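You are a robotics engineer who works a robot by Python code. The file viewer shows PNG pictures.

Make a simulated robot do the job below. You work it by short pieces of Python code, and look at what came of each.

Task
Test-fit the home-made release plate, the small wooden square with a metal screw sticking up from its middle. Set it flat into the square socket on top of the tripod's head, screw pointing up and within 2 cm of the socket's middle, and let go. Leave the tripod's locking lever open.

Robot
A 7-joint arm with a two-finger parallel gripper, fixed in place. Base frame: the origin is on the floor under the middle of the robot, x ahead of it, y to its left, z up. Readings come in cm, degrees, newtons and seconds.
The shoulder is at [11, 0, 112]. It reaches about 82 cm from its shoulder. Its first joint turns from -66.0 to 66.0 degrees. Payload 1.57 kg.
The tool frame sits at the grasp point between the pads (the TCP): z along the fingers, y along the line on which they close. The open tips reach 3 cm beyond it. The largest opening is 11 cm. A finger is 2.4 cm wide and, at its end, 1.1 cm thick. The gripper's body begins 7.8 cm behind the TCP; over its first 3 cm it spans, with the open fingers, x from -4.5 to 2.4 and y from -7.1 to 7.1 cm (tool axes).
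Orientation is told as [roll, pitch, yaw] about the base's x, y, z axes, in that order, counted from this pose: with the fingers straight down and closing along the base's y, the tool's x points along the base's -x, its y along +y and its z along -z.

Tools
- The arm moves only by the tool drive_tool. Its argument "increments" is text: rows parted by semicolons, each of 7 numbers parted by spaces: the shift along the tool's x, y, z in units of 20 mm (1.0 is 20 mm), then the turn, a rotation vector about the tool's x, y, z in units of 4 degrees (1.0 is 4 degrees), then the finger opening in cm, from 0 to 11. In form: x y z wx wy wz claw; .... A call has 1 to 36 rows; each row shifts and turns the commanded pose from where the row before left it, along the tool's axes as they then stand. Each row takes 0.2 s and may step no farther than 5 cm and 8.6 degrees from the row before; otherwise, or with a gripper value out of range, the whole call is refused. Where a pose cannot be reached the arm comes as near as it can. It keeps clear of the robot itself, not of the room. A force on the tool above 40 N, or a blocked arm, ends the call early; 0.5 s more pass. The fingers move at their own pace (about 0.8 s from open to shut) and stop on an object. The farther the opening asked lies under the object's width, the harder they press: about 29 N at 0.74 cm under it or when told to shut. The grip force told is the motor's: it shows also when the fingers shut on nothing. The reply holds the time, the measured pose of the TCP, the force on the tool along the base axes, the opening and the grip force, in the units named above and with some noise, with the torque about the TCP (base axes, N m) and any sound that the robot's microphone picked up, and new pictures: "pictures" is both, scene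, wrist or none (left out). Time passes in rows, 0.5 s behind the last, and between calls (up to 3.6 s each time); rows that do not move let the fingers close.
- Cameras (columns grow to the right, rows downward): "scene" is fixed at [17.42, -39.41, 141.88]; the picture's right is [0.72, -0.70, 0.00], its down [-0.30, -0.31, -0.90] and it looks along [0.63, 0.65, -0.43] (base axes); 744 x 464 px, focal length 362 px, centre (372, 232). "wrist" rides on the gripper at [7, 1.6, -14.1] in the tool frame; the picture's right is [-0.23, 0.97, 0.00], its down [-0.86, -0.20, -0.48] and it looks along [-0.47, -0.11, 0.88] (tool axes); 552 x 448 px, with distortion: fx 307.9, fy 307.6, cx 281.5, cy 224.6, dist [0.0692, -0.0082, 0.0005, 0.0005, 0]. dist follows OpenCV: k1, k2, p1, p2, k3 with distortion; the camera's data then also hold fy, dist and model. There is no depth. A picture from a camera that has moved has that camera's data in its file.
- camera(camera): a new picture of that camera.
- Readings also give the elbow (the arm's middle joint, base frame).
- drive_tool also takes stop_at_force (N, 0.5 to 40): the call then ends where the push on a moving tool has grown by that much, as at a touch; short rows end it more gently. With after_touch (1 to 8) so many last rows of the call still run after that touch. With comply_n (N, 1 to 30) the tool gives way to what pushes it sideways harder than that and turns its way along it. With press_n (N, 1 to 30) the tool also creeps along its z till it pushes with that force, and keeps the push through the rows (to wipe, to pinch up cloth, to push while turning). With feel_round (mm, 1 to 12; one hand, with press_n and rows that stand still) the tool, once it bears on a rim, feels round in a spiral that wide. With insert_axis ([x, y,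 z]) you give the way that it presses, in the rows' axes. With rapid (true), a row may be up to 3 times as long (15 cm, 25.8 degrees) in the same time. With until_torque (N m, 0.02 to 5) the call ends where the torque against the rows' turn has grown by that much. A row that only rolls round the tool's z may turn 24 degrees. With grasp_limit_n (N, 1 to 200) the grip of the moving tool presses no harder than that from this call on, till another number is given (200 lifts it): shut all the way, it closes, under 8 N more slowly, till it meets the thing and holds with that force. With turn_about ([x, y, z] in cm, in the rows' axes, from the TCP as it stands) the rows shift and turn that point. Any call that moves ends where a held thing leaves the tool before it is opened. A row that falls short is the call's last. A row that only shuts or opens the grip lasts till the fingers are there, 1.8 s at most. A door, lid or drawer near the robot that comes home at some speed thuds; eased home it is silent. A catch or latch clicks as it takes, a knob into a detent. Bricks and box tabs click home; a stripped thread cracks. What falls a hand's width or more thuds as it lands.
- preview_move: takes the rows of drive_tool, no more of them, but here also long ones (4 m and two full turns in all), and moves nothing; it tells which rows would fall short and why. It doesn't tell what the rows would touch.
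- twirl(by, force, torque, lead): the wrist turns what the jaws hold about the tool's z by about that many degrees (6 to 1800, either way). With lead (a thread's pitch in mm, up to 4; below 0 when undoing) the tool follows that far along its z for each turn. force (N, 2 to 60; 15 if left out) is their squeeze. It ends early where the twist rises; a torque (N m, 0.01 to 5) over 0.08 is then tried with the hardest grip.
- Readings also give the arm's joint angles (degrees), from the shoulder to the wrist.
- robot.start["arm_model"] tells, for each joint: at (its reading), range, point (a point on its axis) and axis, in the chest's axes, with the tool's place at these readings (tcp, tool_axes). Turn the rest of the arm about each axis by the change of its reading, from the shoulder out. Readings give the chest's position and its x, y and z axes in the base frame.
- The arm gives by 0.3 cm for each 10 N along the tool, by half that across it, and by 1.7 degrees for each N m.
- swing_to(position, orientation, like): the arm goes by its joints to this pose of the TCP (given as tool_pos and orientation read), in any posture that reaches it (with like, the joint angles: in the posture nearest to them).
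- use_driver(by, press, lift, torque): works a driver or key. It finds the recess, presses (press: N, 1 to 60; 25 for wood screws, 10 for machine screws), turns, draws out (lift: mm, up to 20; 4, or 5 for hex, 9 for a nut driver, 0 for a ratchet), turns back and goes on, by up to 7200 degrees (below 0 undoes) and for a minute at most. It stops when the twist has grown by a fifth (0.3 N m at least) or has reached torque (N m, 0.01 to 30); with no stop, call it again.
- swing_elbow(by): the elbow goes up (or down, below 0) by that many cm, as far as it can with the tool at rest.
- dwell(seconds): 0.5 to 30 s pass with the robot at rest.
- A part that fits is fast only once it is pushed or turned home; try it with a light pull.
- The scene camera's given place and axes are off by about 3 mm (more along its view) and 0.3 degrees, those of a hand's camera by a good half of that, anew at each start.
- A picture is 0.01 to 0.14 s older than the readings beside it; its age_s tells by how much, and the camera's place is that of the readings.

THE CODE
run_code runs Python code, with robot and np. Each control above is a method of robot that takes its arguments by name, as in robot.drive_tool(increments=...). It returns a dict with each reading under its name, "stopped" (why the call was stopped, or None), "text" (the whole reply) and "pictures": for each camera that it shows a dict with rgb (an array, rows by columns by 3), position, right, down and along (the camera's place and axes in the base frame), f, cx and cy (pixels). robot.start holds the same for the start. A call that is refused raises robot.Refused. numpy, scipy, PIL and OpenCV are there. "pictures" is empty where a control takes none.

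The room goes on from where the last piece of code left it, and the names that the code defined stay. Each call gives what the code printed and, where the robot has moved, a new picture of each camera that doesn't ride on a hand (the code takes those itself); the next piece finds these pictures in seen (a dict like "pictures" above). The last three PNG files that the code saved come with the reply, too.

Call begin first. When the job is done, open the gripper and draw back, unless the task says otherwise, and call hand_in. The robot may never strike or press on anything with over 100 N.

Request:
begin()

```text
The code runs in /workdir/runs/start0.
time: 0.0
tool_pos: [37.12, 4.82, 112.11]
orientation: [0.0, 0.0, 0.1]
ft_force: [-0.2, -0.8, 0.1]
wrist_torque: [0.01, -0.03, 0.0]
finger_gap: 11.04
gripper_force: 0.0
joint angles: [-19.8, 1.6, 0.6, 117.9, 0.0, 60.5, 20.4]
elbow: [14.5, 1.23, 145.45]
chest position: [11.06, -0.05, 111.94]
chest axes: [[1.0, 0.0, 0.0], [0.0, 1.0, 0.0], [0.0, 0.0, 1.0]]
at 0 s; pictures: scene
```

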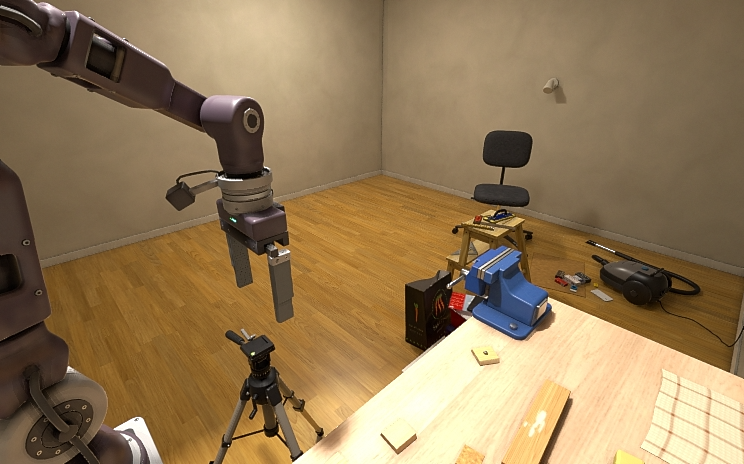

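```python
from PIL import Image
import cv2
print(robot.start.keys())
print(robot.start['arm_model'])
r=robot.camera(camera='wrist')
print(r['text'])
w=r['pictures']['wrist']
print({k:v for k,v in w.items() if k!='rgb'})
Image.fromarray(w['rgb']).resize((1104,896),Image.LANCZOS).save('w.png')
s=robot.start['pictures']['scene']
print({k:v for k,v in s.items() if k!='rgb'})
Image.fromarray(s['rgb']).crop((190,300,340,464)).resize((900,984),Image.LANCZOS).save('s1.png')
Image.fromarray(s['rgb']).crop((360,300,600,464)).resize((1200,820),Image.LANCZOS).save('s2.png')
```

```text
dict_keys(['stopped', 'text', 'time', 'tool_pos', 'orientation', 'ft_force', 'wrist_torque', 'finger_gap', 'gripper_force', 'joint angles', 'elbow', 'chest position', 'chest axes', 'pictures', 'arm_model'])
{'at': [-19.84, 1.64, 0.59, 117.9, -0.03, 60.47, 20.44], 'range': [[-64.0, 64.0], [-84.0, 118.0], [-147.0, 147.0], [2.0, 147.0], [-164.0, 164.0], [-115.0, 115.0], [-172.0, 172.0]], 'point': [[0.0, 0.0, -11.4], [0.0, 0.0, 0.0], [0.27, 0.1, 10.09], [3.43, 1.27, 33.55], [11.03, 4.1, 32.05], [26.15, 4.78, 23.89], [26.15, 4.78, 17.49]], 'axis': [[0.0, 0.0, -1.0], [-0.3394, 0.9407, 0.0], [0.0268, 0.0097, 0.9996], [-0.349, 0.9371, 0.0003], [0.8153, 0.3038, -0.4929], [-0.3492, 0.937, -0.0001], [0.0, -0.0001, -1.0]], 'slides': [False, False, False, False, False, False, False], 'tcp': [26.15, 4.78, 0.19], 'tool_axes': [[-1.0, 0.0, 0.0], [0.0, 1.0, -0.0001], [0.0, -0.0001, -1.0]]}
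taken
{'position': array([ 30.07,   6.34, 126.28]), 'right': array([2.266e-01, 9.740e-01, 2.000e-04]), 'down': array([ 0.8557, -0.1992,  0.4776]), 'along': array([ 0.4652, -0.108 , -0.8786]), 'f': 307.9, 'cx': 281.5, 'cy': 224.6, 'fy': 307.6, 'dist': array([ 0.0692, -0.0082,  0.0005,  0.0005,  0.    ]), 'model': 'radial', 'age_s': 0.125}
{'position': array([ 17.42, -39.41, 141.88]), 'right': array([ 0.7162, -0.6979,  0.    ]), 'down': array([-0.301 , -0.3089, -0.9022]), 'along': array([ 0.6297,  0.6462, -0.4313]), 'f': 361.6, 'cx': 372.0, 'cy': 232.0, 'age_s': 0.133}
at 0 s; pictures: w.png, s1.png, s2.png
```

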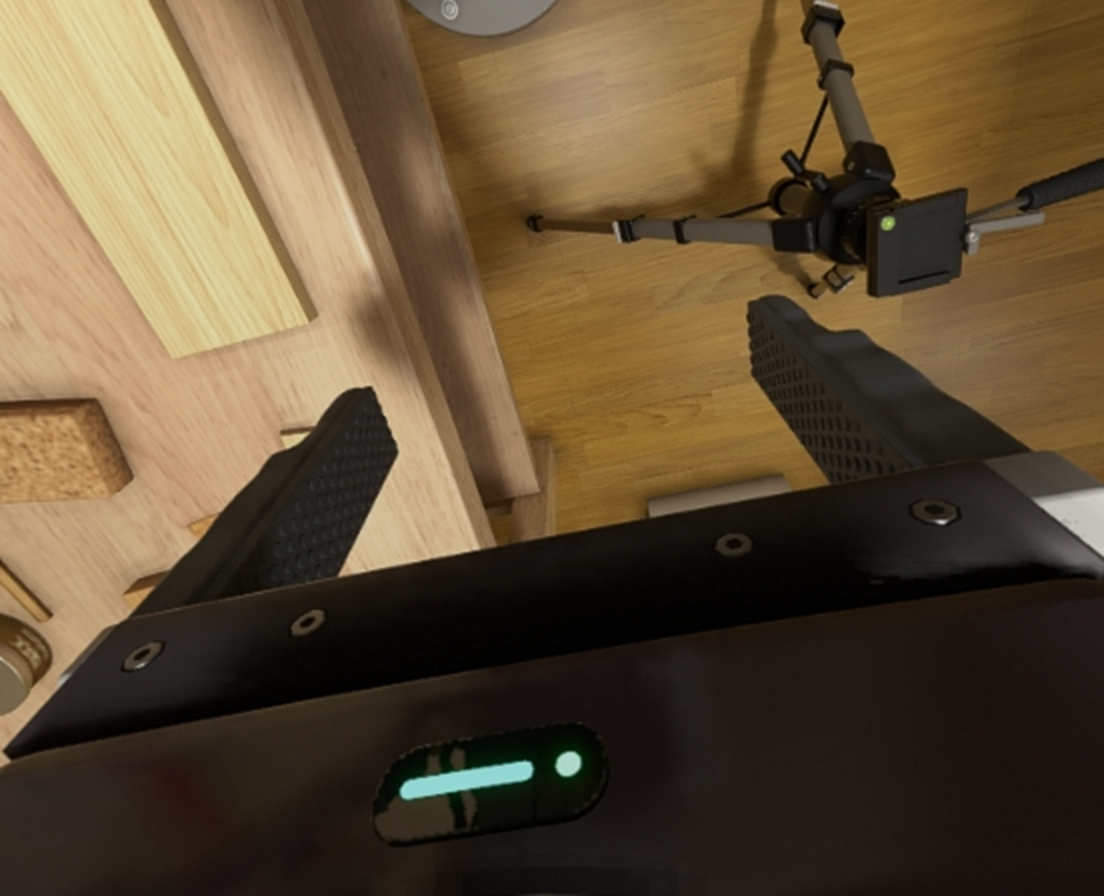

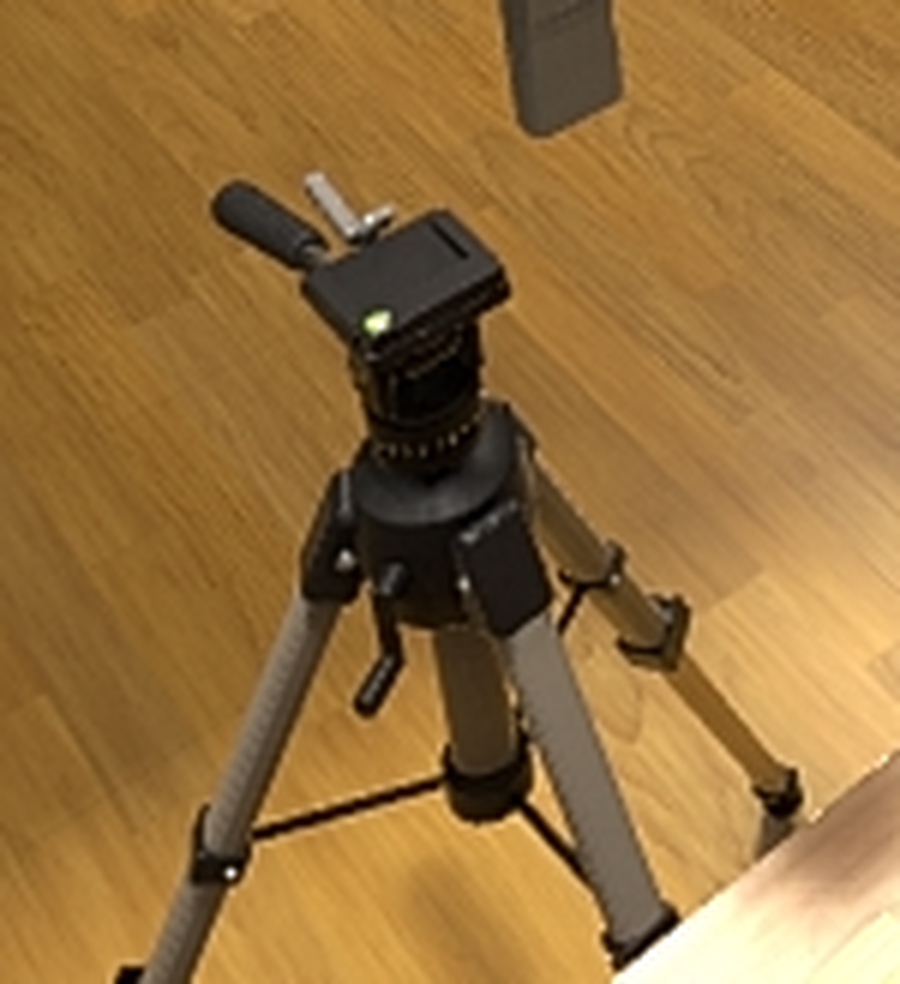

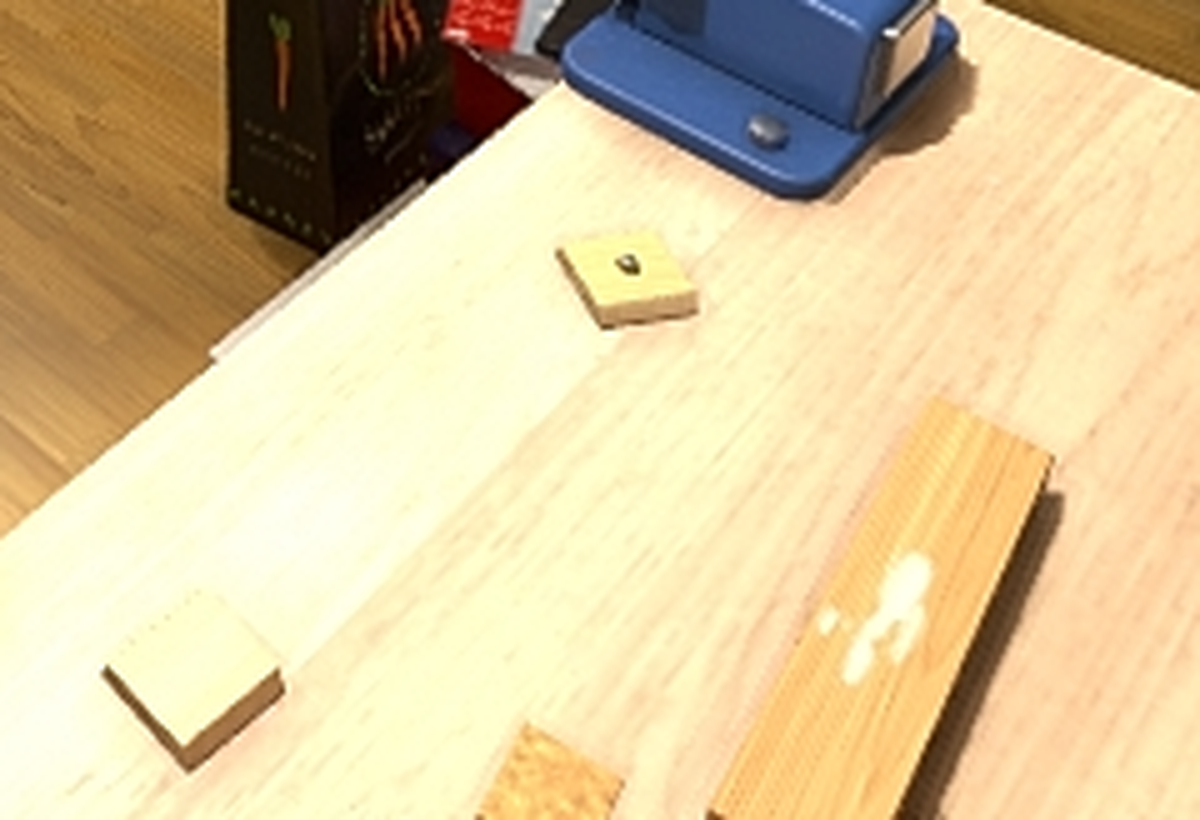

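```python
from scipy.spatial.transform import Rotation as Rot
def ray(c,u,v):
    if 'dist' in c:
        K=np.array([[c['f'],0,c['cx']],[0,c['fy'],c['cy']],[0,0,1]])
        p=cv2.undistortPoints(np.array([[[u,v]]],float),K,np.array(c['dist'],float))[0,0]
    else:
        p=[(u-c['cx'])/c['f'],(v-c['cy'])/c['f']]
    d=p[0]*np.array(c['right'])+p[1]*np.array(c['down'])+np.array(c['along'])
    return np.array(c['position'],float),d/np.linalg.norm(d)
def proj(c,P):
    P=np.atleast_2d(np.array(P,float))-c['position']
    X=np.stack([P@c['right'],P@c['down'],P@c['along']],1)
    K=np.array([[c['f'],0,c['cx']],[0,c.get('fy',c['f']),c['cy']],[0,0,1]])
    d=np.array(c.get('dist',[0,0,0,0,0]),float)
    return cv2.projectPoints(X,np.zeros(3),np.zeros(3),K,d)[0][:,0]
def tri(obs):
    A=np.zeros((3,3));b=np.zeros(3);rs=[ray(*o) for o in obs]
    for o,d in rs:
        M=np.eye(3)-np.outer(d,d);A+=M;b+=M@o
    P=np.linalg.solve(A,b)
    return P,[round(float(np.linalg.norm(np.cross(P-o,d))),2) for o,d in rs]
def onz(c,u,v,z):
    o,d=ray(c,u,v);return o+d*(z-o[2])/d[2]
R0=np.diag([-1.,1,-1])
def Rof(o): return Rot.from_euler('xyz',o,degrees=True).as_matrix()@R0
w0=w;s0=s
print(tri([(w0,443.5,111.5),(s0,252.8,353.7)]))
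print(tri([(w0,262.5*1+4.5,111),(s0,190+780/6,300+800/6)]))
for z in (85,90,95,100):
    print(z,onz(s0,485.5,354,z),onz(s0,399,433,z), onz(s0,360+1053/5,300+458/5,z), onz(s0,360+525/5,300+722/5,z))
for z in (85,90,95,100):
    print(z,onz(w0,173/2,357/2,z),onz(w0,310/2,320/2,z),onz(w0,98/2,401/2,z),onz(w0,282/2,432/2,z))
```

```text
(array([42.704158  , 27.53824608, 78.17222736]), [0.05, 0.05])
(array([39.5764419 ,  1.49725402, 76.59532904]), [2.99, 2.99])
85 [ 75.63413941 -14.44334791  85.        ] [ 48.87613496 -13.65403563  85.        ] [ 78.46205316 -30.73195293  85.        ] [ 55.11910561 -22.53005742  85.        ]
90 [ 70.51686274 -16.63802548  90.        ] [ 46.11100355 -15.9180972   90.        ] [ 73.09619054 -31.49479111  90.        ] [ 51.80518985 -24.01387797  90.        ]
95 [ 65.39958607 -18.83270306  95.        ] [ 43.34587213 -18.18215876  95.        ] [ 67.73032792 -32.25762928  95.        ] [ 48.4912741  -25.49769852  95.        ]
100 [ 60.2823094  -21.02738063 100.        ] [ 40.58074072 -20.44622033 100.        ] [ 62.3644653  -33.02046746 100.        ] [ 45.17735835 -26.98151907 100.        ]
85 [ 38.77613141 -23.26895307  85.        ] [ 38.340607   -13.15253409  85.        ] [ 40.65445325 -29.94444781  85.        ] [ 45.77981087 -18.70855138  85.        ]
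90 [ 37.72160968 -19.68259732  90.        ] [ 37.33883774 -10.79151979  90.        ] [ 39.37242161 -25.54952923  90.        ] [ 43.87697525 -15.67456986  90.        ]
95 [ 36.66708795 -16.09624157  95.        ] [36.33706848 -8.43050548 95.        ] [ 38.09038996 -21.15461065  95.        ] [ 41.97413963 -12.64058835  95.        ]
100 [ 35.61256621 -12.50988582 100.        ] [ 35.33529922  -6.06949118 100.        ] [ 36.80835832 -16.75969207 100.        ] [ 40.07130401  -9.60660684 100.        ]
at 0 s; pictures: none, as the robot has not moved
```

```python
state={'r':robot.start,'grip':11}
def upd(r):
    state['r']=r;return r
def pose():
    r=state['r'];return np.array(r['tool_pos'],float),Rof(r['orientation'])
def rows_to(p0,Ra,p1,Rb,grip,step=2.5,astep=6):
    n=int(max(1,np.ceil(np.linalg.norm(p1-p0)/step),np.ceil(np.degrees(np.linalg.norm(Rot.from_matrix(Ra.T@Rb).as_rotvec()))/astep)))
    rv=Rot.from_matrix(Ra.T@Rb).as_rotvec()/n
    rows=[];R=Ra.copy()
    for i in range(n):
        d=R.T@((p1-p0)/n)/2
        rows.append(list(d)+list(np.degrees(rv)/4)+[grip])
        R=R@Rot.from_rotvec(rv).as_matrix()
    return rows
def fmt(rows): return '; '.join(' '.join('%.4f'%x for x in r) for r in rows)
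def brief(r):
    print({k:r.get(k) for k in ('stopped','tool_pos','orientation','ft_force','wrist_torque','finger_gap','gripper_force','joint angles')})
def go(p,o=None,grip=None,step=2.5,astep=6,preview=False,settle=1,verbose=True,**kw):
    p0,Ra=pose()
    Rb=Ra if o is None else (Rof(o) if np.ndim(o)==1 else o)
    if grip is None: grip=state['grip']
    rows=rows_to(p0,Ra,np.array(p,float),Rb,grip,step,astep)
    if preview:
        r=robot.preview_move(increments=fmt(rows));print(r['text']);return r
    state['grip']=grip
    rows+= [[0]*6+[grip]]*settle
    for i in range(0,len(rows),36):
        r=upd(robot.drive_tool(increments=fmt(rows[i:i+36]),**kw))
        if r['stopped']:break
    if verbose: brief(r)
    if 'sound' in r['text'].lower() or 'heard' in r['text'].lower(): print(r['text'])
    return r
def snap(name=None,cam='wrist',k=2):
    c=robot.camera(camera=cam)['pictures'][cam]
    if name:
        im=Image.fromarray(c['rgb']);im.resize((im.width*k,im.height*k),Image.LANCZOS).save(name)
    return c
def crop(c,box,name,k=6,gamma=1):
    a=(255*(c['rgb']/255.)**gamma).astype(np.uint8)
    im=Image.fromarray(a).crop(box);im.resize((im.width*k,im.height*k),Image.BICUBIC).save(name)
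go([48,28,95],[0,0,0],preview=True)
r=go([48,28,95],[0,0,0])
print(r['text'])
w1=snap('w.png')
```

```text
every row is in reach
{'stopped': None, 'tool_pos': [47.92, 28.03, 94.93], 'orientation': [-0.1, 0.1, 0.1], 'ft_force': [0.3, -0.1, -0.2], 'wrist_torque': [0.01, -0.01, -0.02], 'finger_gap': 11.04, 'gripper_force': 0.0, 'joint angles': [-39.0, 46.5, 6.5, 86.9, -6.4, 47.2, 47.8]}
time: 3.1
tool_pos: [47.92, 28.03, 94.93]
orientation: [-0.1, 0.1, 0.1]
ft_force: [0.3, -0.1, -0.2]
wrist_torque: [0.01, -0.01, -0.02]
finger_gap: 11.04
gripper_force: 0.0
joint angles: [-39.0, 46.5, 6.5, 86.9, -6.4, 47.2, 47.8]
elbow: [31.11, 16.86, 133.13]
joints allow a turn about the tool's z of: [150.0, -270.0]
chest position: [11.06, -0.05, 111.94]
chest axes: [[1.0, 0.0, 0.0], [0.0, 1.0, 0.0], [0.0, 0.0, 1.0]]
at 3 s; pictures: scene, w.png
```

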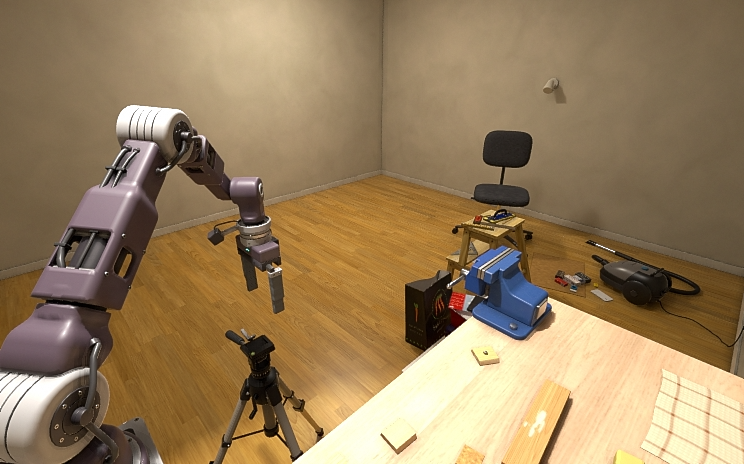

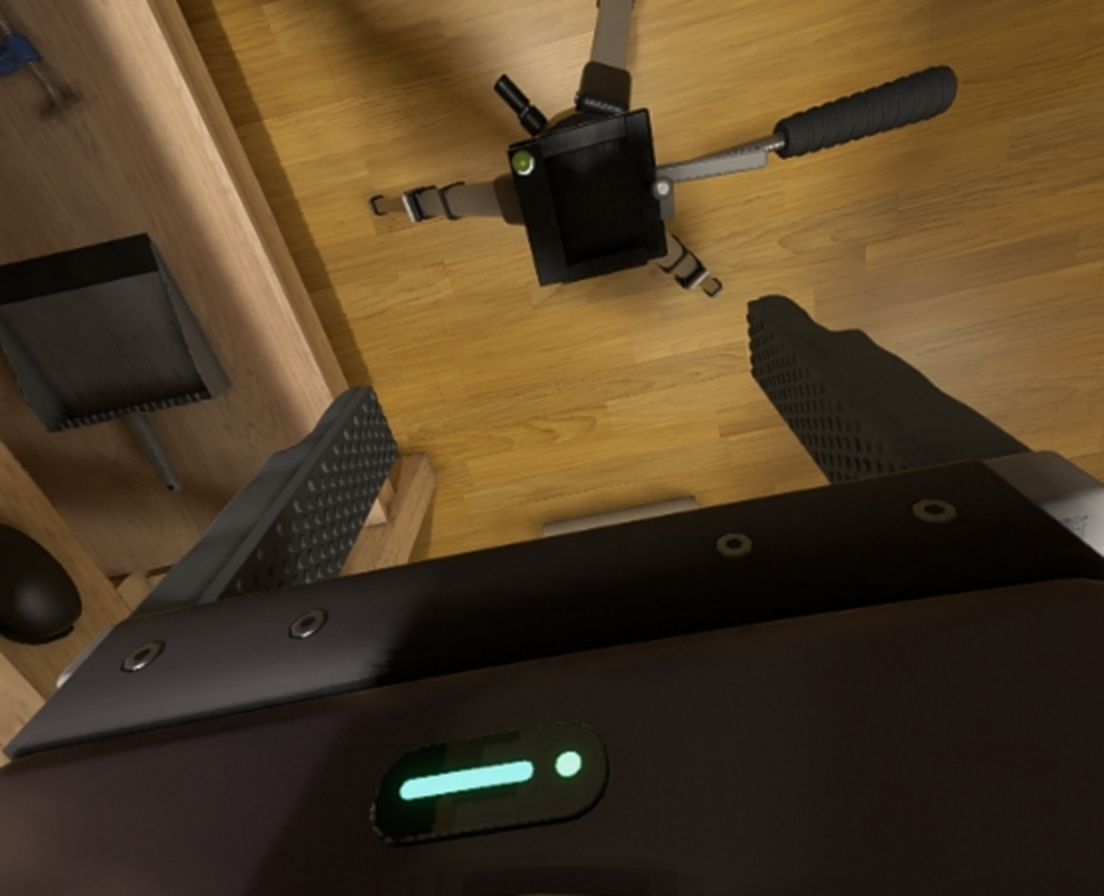

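```python
def avg(n=4,cam='wrist'):
    cs=[snap(cam=cam) for i in range(n)]
    c=dict(cs[-1]);c['rgb']=np.mean([x['rgb'].astype(float) for x in cs],0)
    for k in ('position','right','down','along'): c[k]=np.mean([x[k] for x in cs],0)
    return c
w1=avg()
print(tri([(w0,443.5,111.5),(s0,252.8,353.7),(w1,261,81)]))
crop(w1,(240,35,400,160),'a.png',7,0.5)
go([47,29,86],[0,0,0])
w2=avg()
crop(w2,(0,0,552,448),'w.png',2,0.8)
crop(w2,(200,40,420,220),'b.png',5,0.5)
```

```text
(array([42.58301575, 27.28831068, 78.49999444]), [0.11, 0.09, 0.05])
{'stopped': None, 'tool_pos': [47.17, 28.77, 86.2], 'orientation': [-0.1, 0.1, 0.1], 'ft_force': [-0.1, -0.1, 0.7], 'wrist_torque': [-0.03, 0.0, 0.01], 'finger_gap': 11.04, 'gripper_force': 0.2, 'joint angles': [-41.6, 56.5, 4.5, 88.8, -6.6, 35.0, 49.5]}
at 4 s; pictures: scene, a.png, w.png, b.png
```

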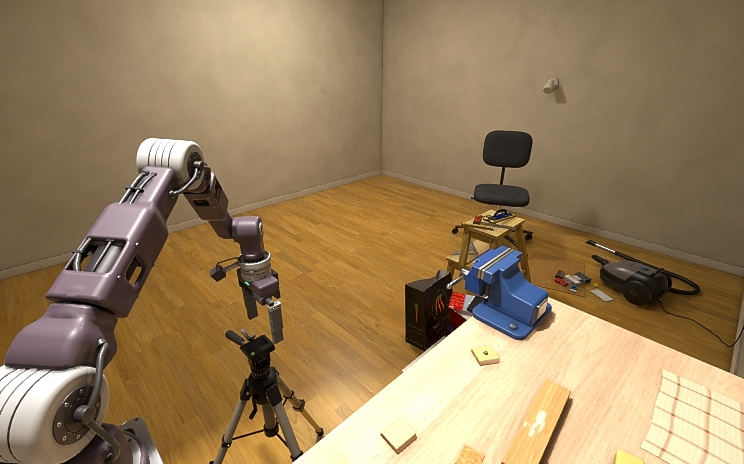

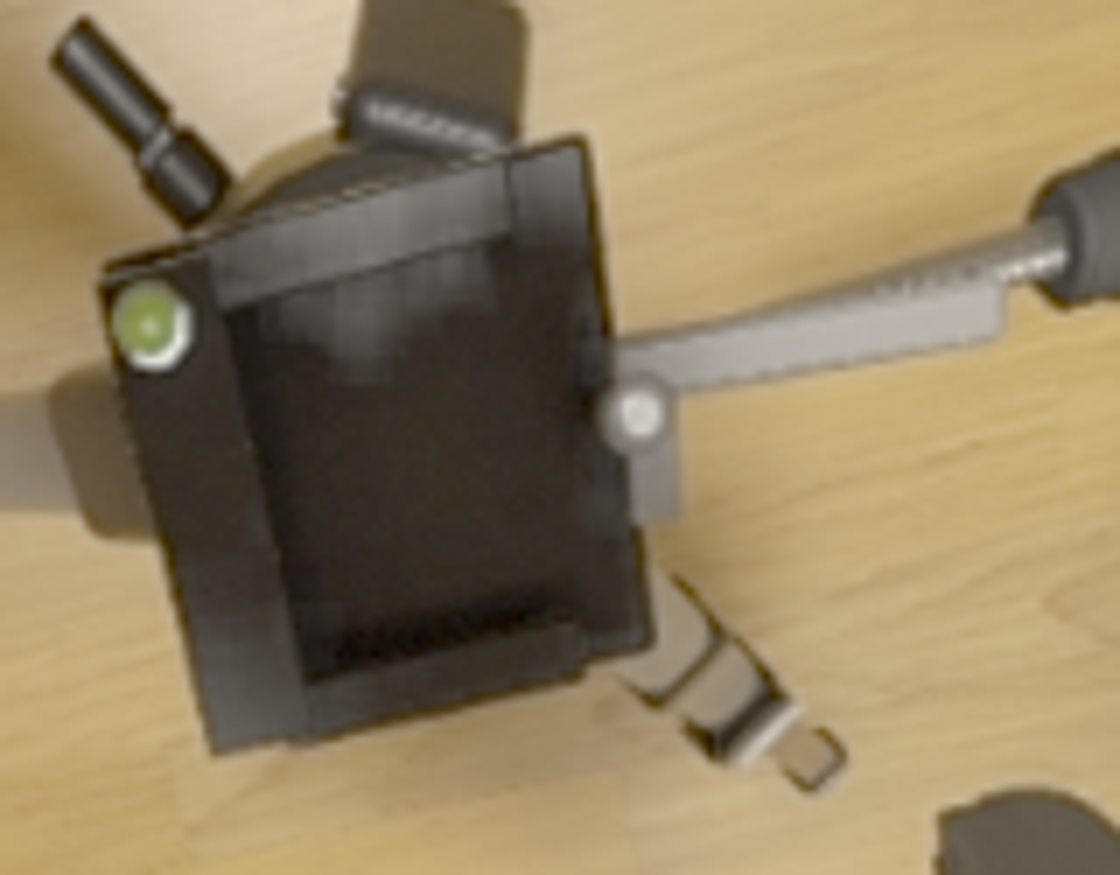

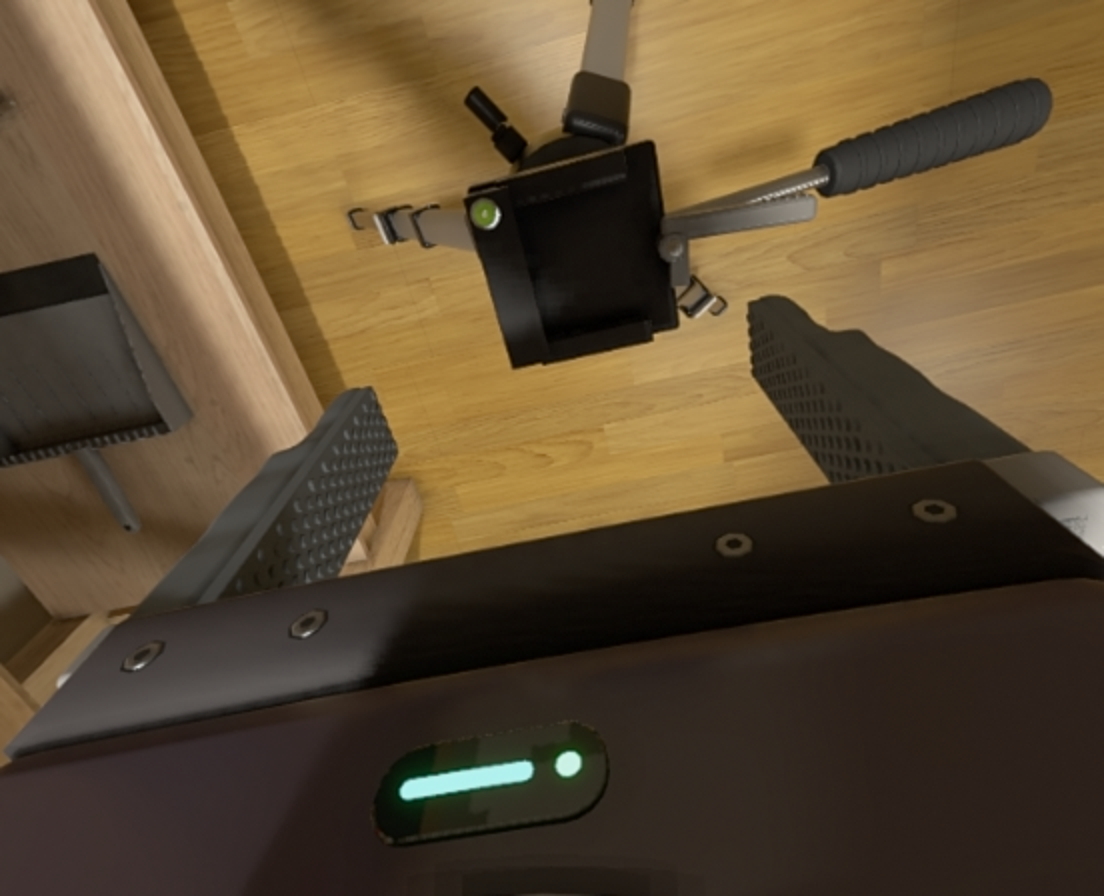

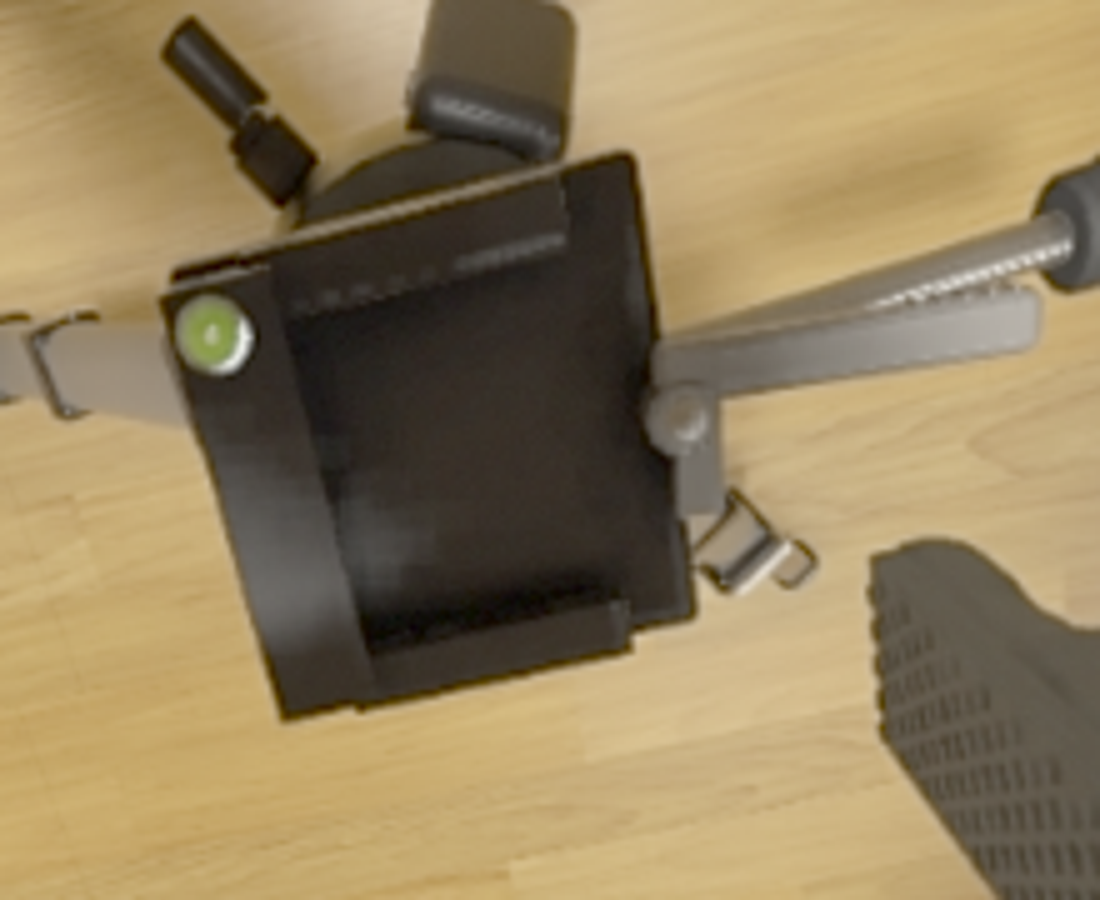

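```python
for i in range(3): brief(upd(robot.dwell(seconds=0.5)))
go([41,29,86.5],[0,0,0],settle=3)
w3=avg()
def cropP(c,P,name,half=80,k=6,gamma=0.5):
    u,v=proj(c,P)[0];u=int(u);v=int(v)
    box=(u-half,v-half,u+half,v+half);crop(c,box,name,k,gamma);print(name,box,k);return box
H=np.array([45,30.3,78])
cropP(w3,H,'a.png')
go([45,33,87],[0,0,-80],settle=3)
w4=avg()
cropP(w4,H,'b.png')
crop(w4,(0,0,552,448),'w.png',2,0.8)
```

```text
{'stopped': None, 'tool_pos': [47.18, 28.77, 86.24], 'orientation': [0.0, 0.0, 0.1], 'ft_force': [-0.3, 1.0, -0.4], 'wrist_torque': [-0.01, 0.04, 0.02], 'finger_gap': 11.04, 'gripper_force': 0.1, 'joint angles': [-41.6, 56.5, 4.5, 88.9, -6.6, 34.9, 49.5]}
{'stopped': None, 'tool_pos': [47.18, 28.78, 86.24], 'orientation': [0.0, 0.0, 0.1], 'ft_force': [0.8, 0.6, 0.7], 'wrist_torque': [-0.02, 0.02, -0.01], 'finger_gap': 11.04, 'gripper_force': 0.1, 'joint angles': [-41.6, 56.4, 4.5, 88.9, -6.6, 34.9, 49.5]}
{'stopped': None, 'tool_pos': [47.18, 28.78, 86.24], 'orientation': [0.0, 0.0, 0.1], 'ft_force': [0.0, -0.4, -0.1], 'wrist_torque': [-0.02, 0.01, 0.0], 'finger_gap': 11.04, 'gripper_force': 0.0, 'joint angles': [-41.6, 56.5, 4.5, 88.9, -6.6, 34.9, 49.5]}
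{'stopped': None, 'tool_pos': [41.0, 28.98, 86.44], 'orientation': [0.0, -0.2, -0.5], 'ft_force': [0.6, 0.0, -0.2], 'wrist_torque': [0.01, -0.01, -0.02], 'finger_gap': 11.04, 'gripper_force': 0.1, 'joint angles': [-49.3, 51.6, 1.7, 102.4, -3.3, 25.9, 53.8]}
a.png (229, 129, 389, 289) 6
{'stopped': None, 'tool_pos': [44.87, 33.3, 86.88], 'orientation': [0.1, 0.0, -80.0], 'ft_force': [-0.5, 0.6, -0.9], 'wrist_torque': [-0.04, 0.02, 0.04], 'finger_gap': 11.04, 'gripper_force': 0.1, 'joint angles': [-56.5, 59.3, -12.2, 80.4, 15.9, 41.9, 118.3]}
b.png (205, 117, 365, 277) 6
at 11 s; pictures: scene, a.png, b.png, w.png
```

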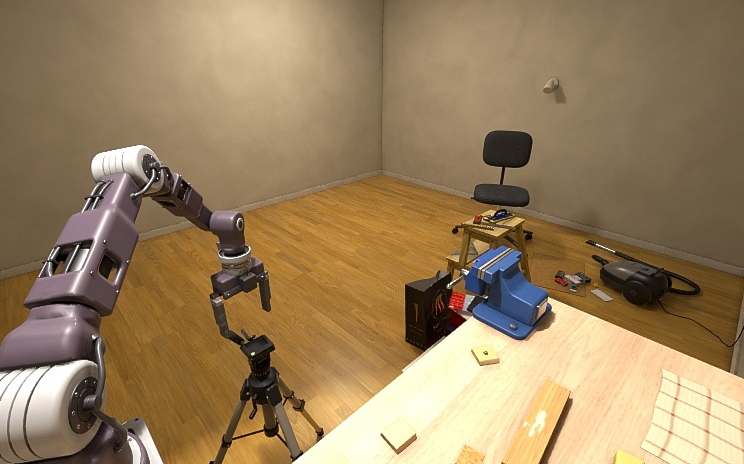

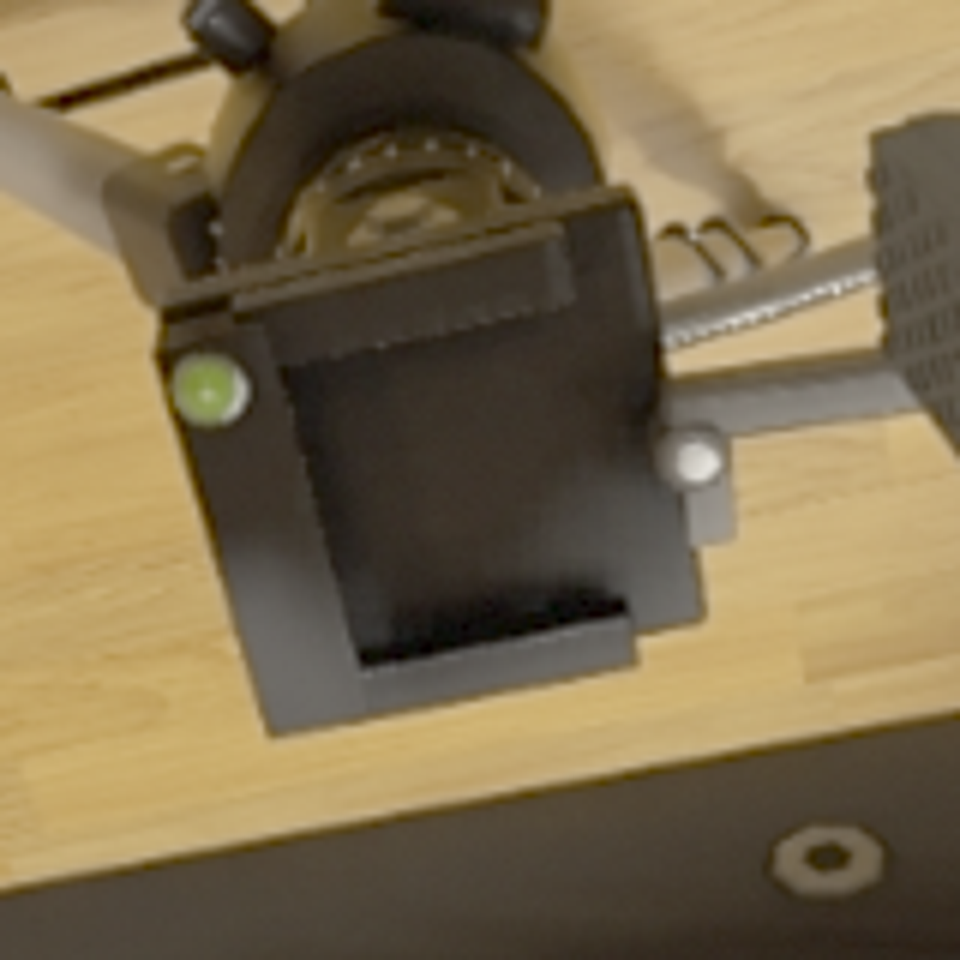

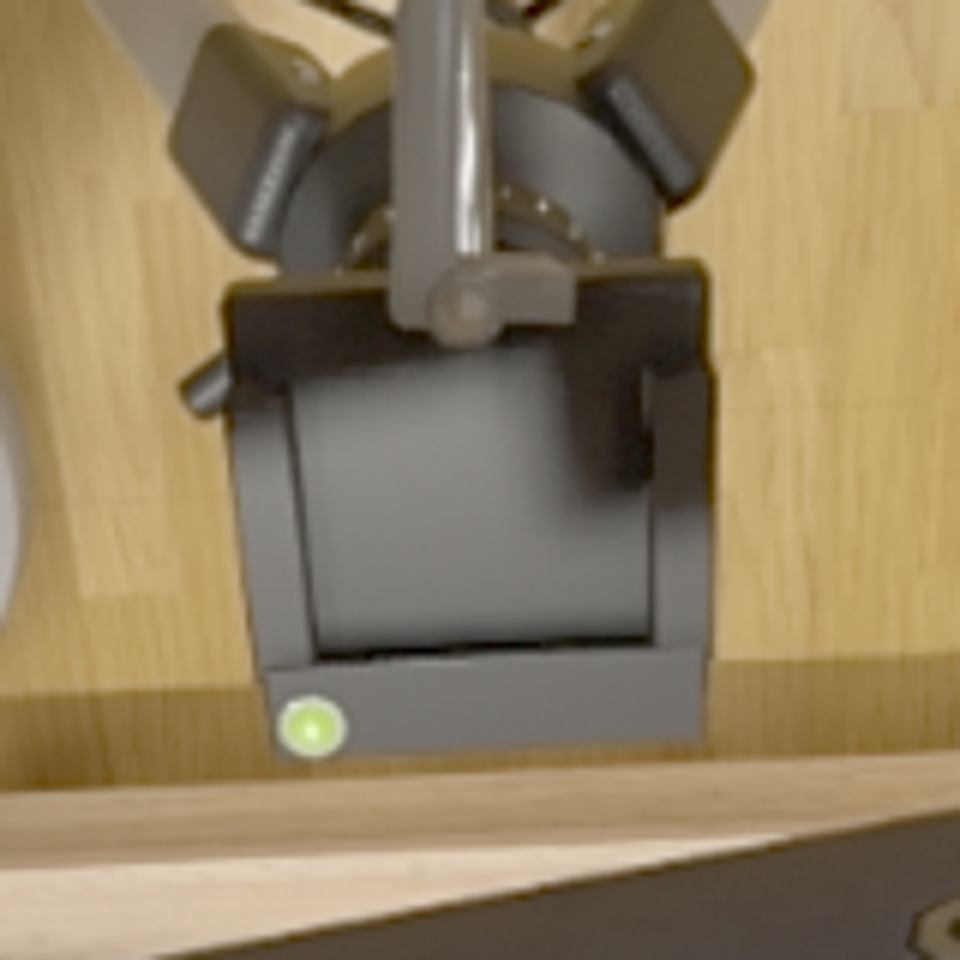

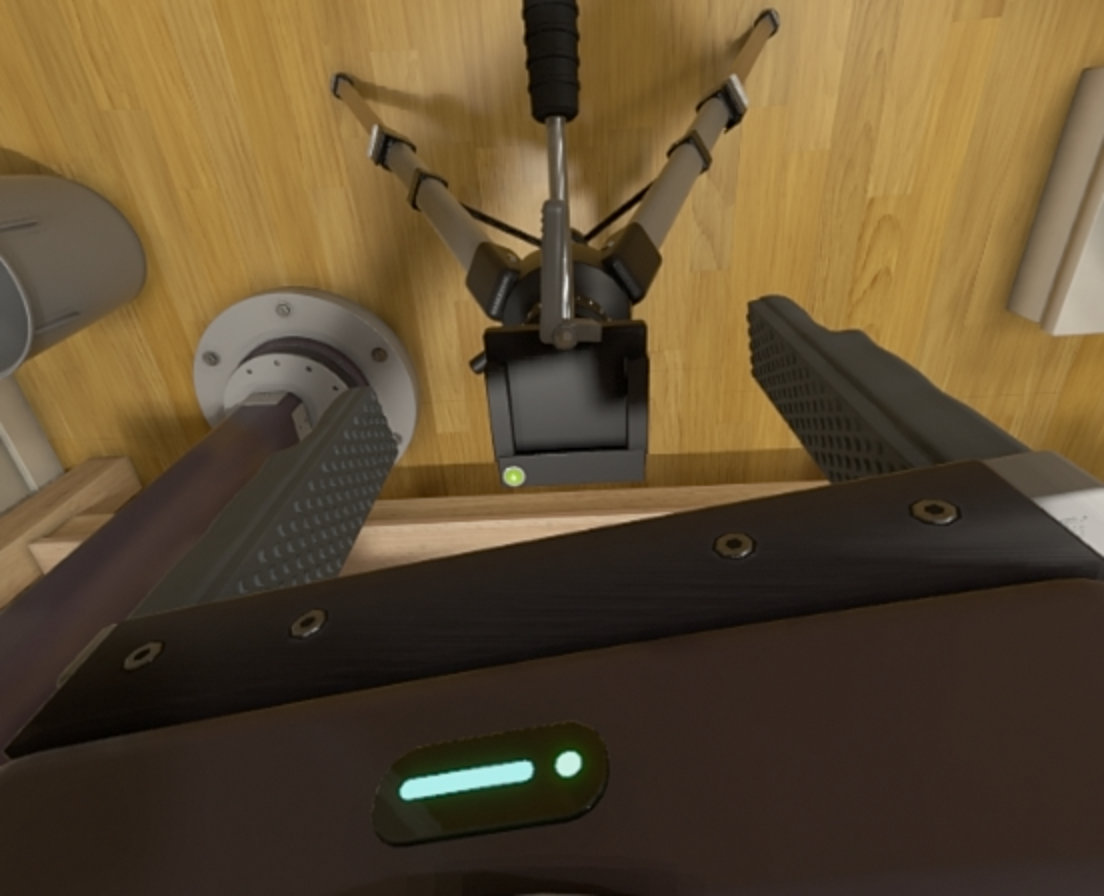

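```python
names=['bubble','in_near','in_far','nrail_in_end','frail_in_end','frail_out_end','front_out_far','front_out_near','base_far','base_near','pivot']
D=[(w1,(240,35),7,[(150,325),(222,310),(305,685),(515,235),(580,622),(585,678),(213,755),(100,285),(652,645),(583,138),(638,412)]),
(w2,(200,40),5,[(212,335),(285,318),(368,655),(567,243),(628,598),(633,650),(282,720),(160,297),(695,615),(633,152),(682,418)]),
(w3,(229,129),6,[(207,390),(280,367),(360,667),(577,302),(632,612),(637,662),(270,738),(155,352),(706,620),(635,200),(698,462)]),
(w4,(205,117),6,[(312,728),(313,662),(655,648),(288,392),(655,377),(716,374),(703,740),(277,760),(706,275),(225,298),(463,315)])]
T={}
for i,n in enumerate(names):
    obs=[(c,b[0]+p[i][0]/k,b[1]+p[i][1]/k) for c,b,k,p in D]
    P,e=tri(obs);T[n]=P;print(n,P.round(2),e, tri(obs[:3])[0].round(2))
go([45,28,108],[0,0,-40])
go([68,-14,108],[0,0,0],preview=True)
```

```text
bubble [42.46 27.26 79.06] [0.12, 0.05, 0.07, 0.04] [42.51 27.24 78.8 ]
in_near [42.51 28.18 78.77] [0.11, 0.07, 0.08, 0.07] [42.57 28.17 78.4 ]
in_far [47.2  28.14 78.64] [0.13, 0.06, 0.12, 0.12] [47.38 28.13 78.11]
nrail_in_end [42.56 31.96 78.51] [0.11, 0.1, 0.02, 0.02] [42.58 31.96 78.41]
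frail_in_end [47.28 31.96 78.47] [0.13, 0.07, 0.09, 0.07] [47.47 32.02 77.97]
frail_out_end [48.07 31.92 78.45] [0.09, 0.06, 0.07, 0.05] [48.19 31.96 78.13]
front_out_far [47.84 26.7  78.86] [0.09, 0.07, 0.06, 0.09] [47.89 26.69 78.66]
front_out_near [41.89 26.74 78.97] [0.14, 0.05, 0.09, 0.07] [41.94 26.71 78.62]
base_far [48.01 32.98 77.74] [0.08, 0.05, 0.03, 0.03] [48.1  33.01 77.54]
base_near [41.77 32.99 77.67] [0.12, 0.09, 0.08, 0.03] [41.81 33.03 77.44]
pivot [44.87 33.06 79.03] [0.08, 0.04, 0.02, 0.02] [44.92 33.08 78.85]
{'stopped': None, 'tool_pos': [45.17, 27.94, 108.2], 'orientation': [-0.1, 0.3, -39.8], 'ft_force': [-1.2, -0.2, -0.5], 'wrist_torque': [-0.02, 0.01, -0.01], 'finger_gap': 11.04, 'gripper_force': 0.0, 'joint angles': [-48.0, 33.1, -5.0, 79.5, 3.2, 67.6, 82.4]}
would fall short: row 19, 20 (row 19: the arm is stretched; short by 2.3 cm and 2.0 degrees; no clear posture reaches the last pose from here; it does with the tool turned by [0.0, -30.0, 0.0] degrees about the base axes)
at 13 s; pictures: scene
```

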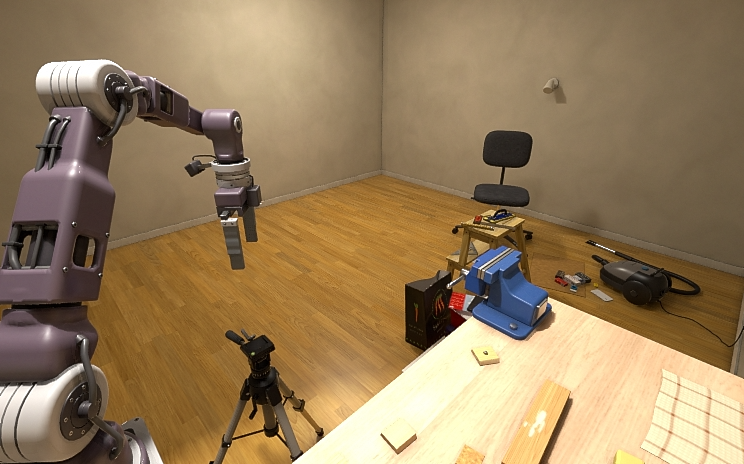

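```python
go([58,-14,110],[0,0,0],preview=True)
go([58,-14,110],[0,0,0],settle=3)
w5=avg()
crop(w5,(0,0,552,448),'w.png',2,1)
```

```text
every row is in reach
{'stopped': None, 'tool_pos': [57.91, -14.11, 109.99], 'orientation': [0.1, -0.1, -0.3], 'ft_force': [0.0, 0.1, -0.8], 'wrist_torque': [0.03, 0.0, 0.01], 'finger_gap': 11.04, 'gripper_force': 0.1, 'joint angles': [12.1, 41.2, 1.9, 59.6, -1.2, 79.0, -10.1]}
at 17 s; pictures: scene, w.png
```

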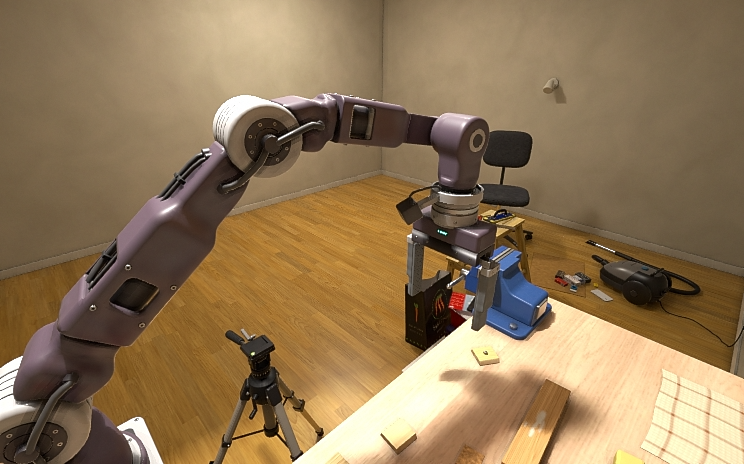

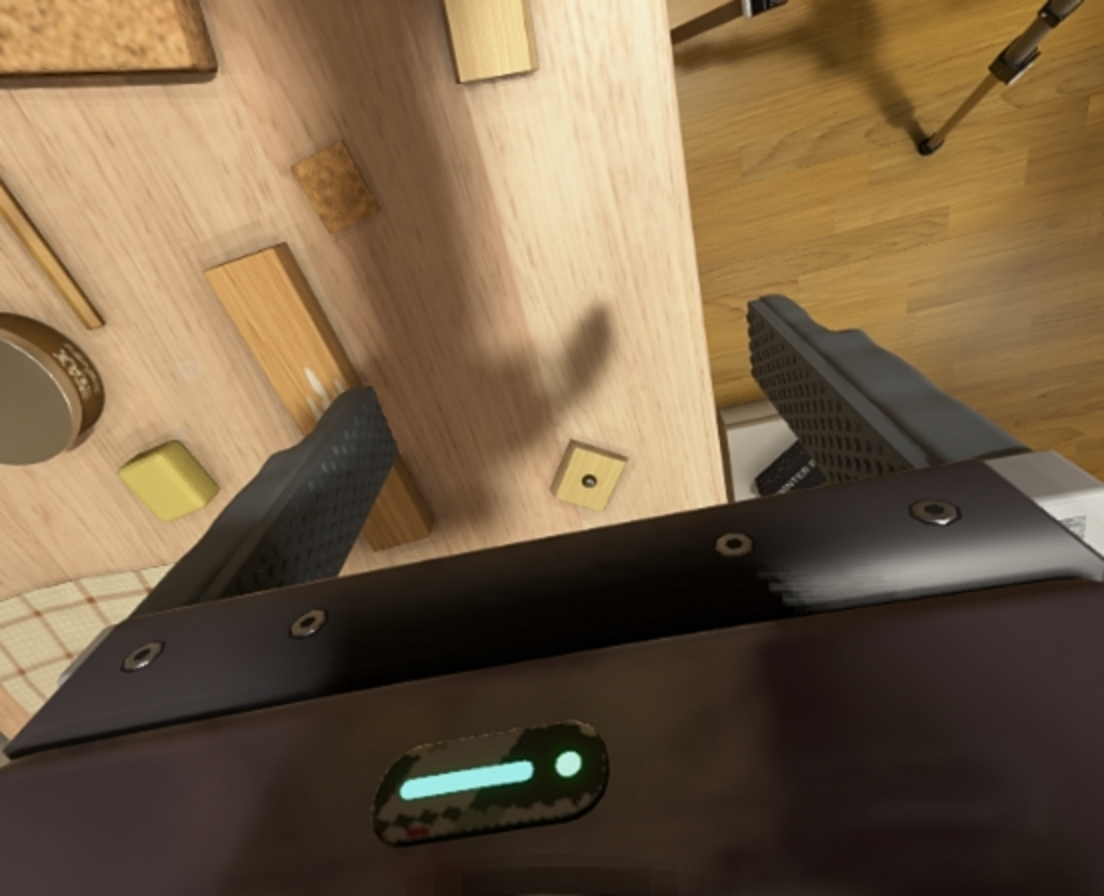

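```python
P,e=tri([(w5,589.5/2,481/2),(s0,360+627/5,300+260/5)]);print(P,e)
print(tri([(w5,205/2,271/2),(s0,360+712/5,300+815/5)]))
print(tri([(w5,345/2,141/2),(s0,360+525/5,300+722/5)]),tri([(w5,380/2,210/2),(s0,360+525/5,300+722/5)]))
crop(w5,(265,210,325,270),'a.png',14,1)
for z in (100,97,94,92):
    print(z);go([P[0],P[1],z],[0,0,0],preview=True)
```

```text
[ 72.57545909 -15.72903034  88.54978798] [0.08, 0.08]
(array([ 52.9243632 , -30.31762784,  92.32120216]), [1.28, 1.28])
(array([ 50.63596077, -23.58987519,  90.66394106]), [0.93, 0.93]) (array([ 53.43453638, -23.31225305,  87.57792515]), [0.03, 0.03])
100
would fall short: row 5, 6, 7, 8 (row 5: the arm is stretched; short by 2.2 cm and 0.0 degrees; no clear posture reaches the last pose from here; it does with the tool turned by [0.0, -30.0, 0.0] degrees about the base axes)
97
would fall short: row 5, 6, 7, 8 (row 5: the arm is stretched; short by 1.8 cm and 0.0 degrees; no clear posture reaches the last pose from here; it does with the tool turned by [0.0, -30.0, 0.0] degrees about the base axes)
94
would fall short: row 6, 7, 8, 9 (row 6: the arm is stretched; short by 2.1 cm and 0.0 degrees; no clear posture reaches the last pose from here; it does with the tool turned by [0.0, -30.0, 0.0] degrees about the base axes)
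92
would fall short: row 7, 8, 9, 10 (row 7: the arm is stretched; short by 2.0 cm and 0.0 degrees; no clear posture reaches the last pose from here; it does with the tool turned by [0.0, -30.0, 0.0] degrees about the base axes)
at 17 s; pictures: scene, a.png
```

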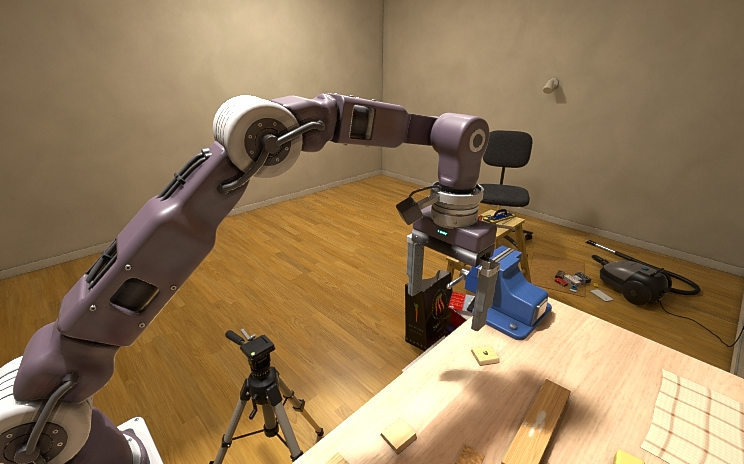

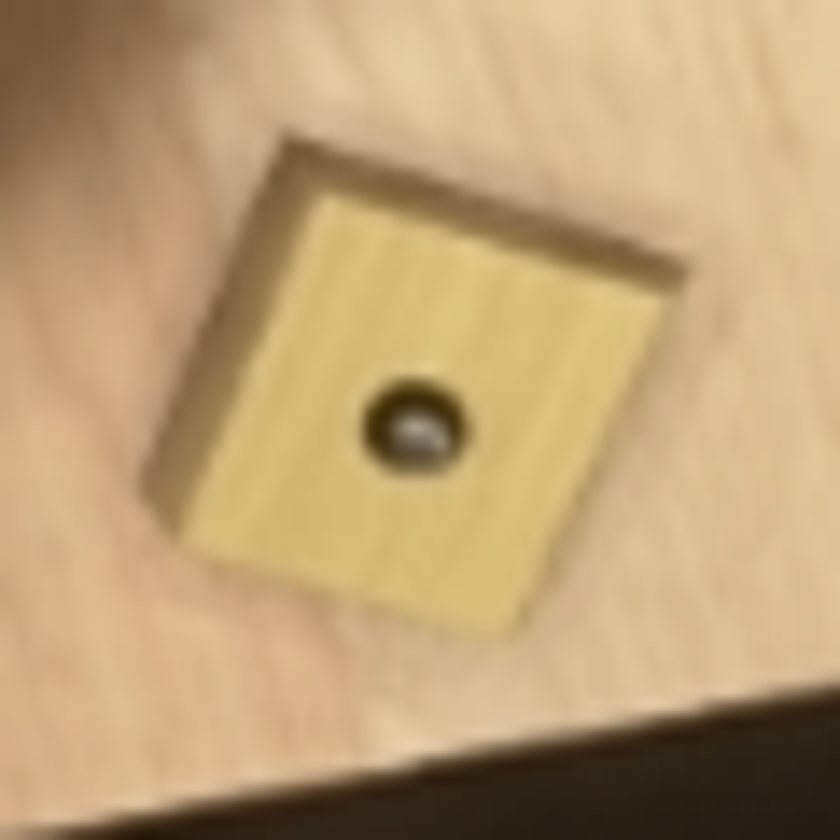

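```python
for uv in [(523,339),(472,314),(552,310)]: print('vise',onz(s0,*uv,87.5).round(1))
for p in [(325,190),(668,298),(510,640),(180,540)]:
    print(onz(w5,265+p[0]/14,210+p[1]/14,88.4).round(2))
def Rty(tilt,yaw): return Rot.from_euler('xyz',[0,-tilt,yaw],degrees=True).as_matrix()@R0
go([68,-14,99],Rty(20,-15),preview=True)
go([68,-14,99],Rty(20,-15),settle=3)
w6=avg()
crop(w6,(0,0,552,448),'w.png',2,1)
PL=np.array([72.5,-15.7,88.2])
cropP(w6,PL,'a.png',50,10,1)
```

```text
vise [ 82.8 -18.9  87.5]
vise [82.4 -6.6 87.5]
vise [ 97.5 -19.2  87.5]
[ 69.99 -16.07  88.4 ]
[ 71.89 -13.16  88.4 ]
[ 75.4  -15.42  88.4 ]
[ 73.48 -18.33  88.4 ]
every row is in reach
{'stopped': None, 'tool_pos': [68.03, -13.89, 98.91], 'orientation': [-0.1, -20.2, -14.7], 'ft_force': [-0.5, 0.1, 0.0], 'wrist_torque': [-0.01, -0.02, 0.0], 'finger_gap': 11.04, 'gripper_force': 0.1, 'joint angles': [5.8, 51.5, -5.0, 68.7, 2.4, 39.9, 4.9]}
a.png (227, 116, 327, 216) 10
at 19 s; pictures: scene, w.png, a.png
```

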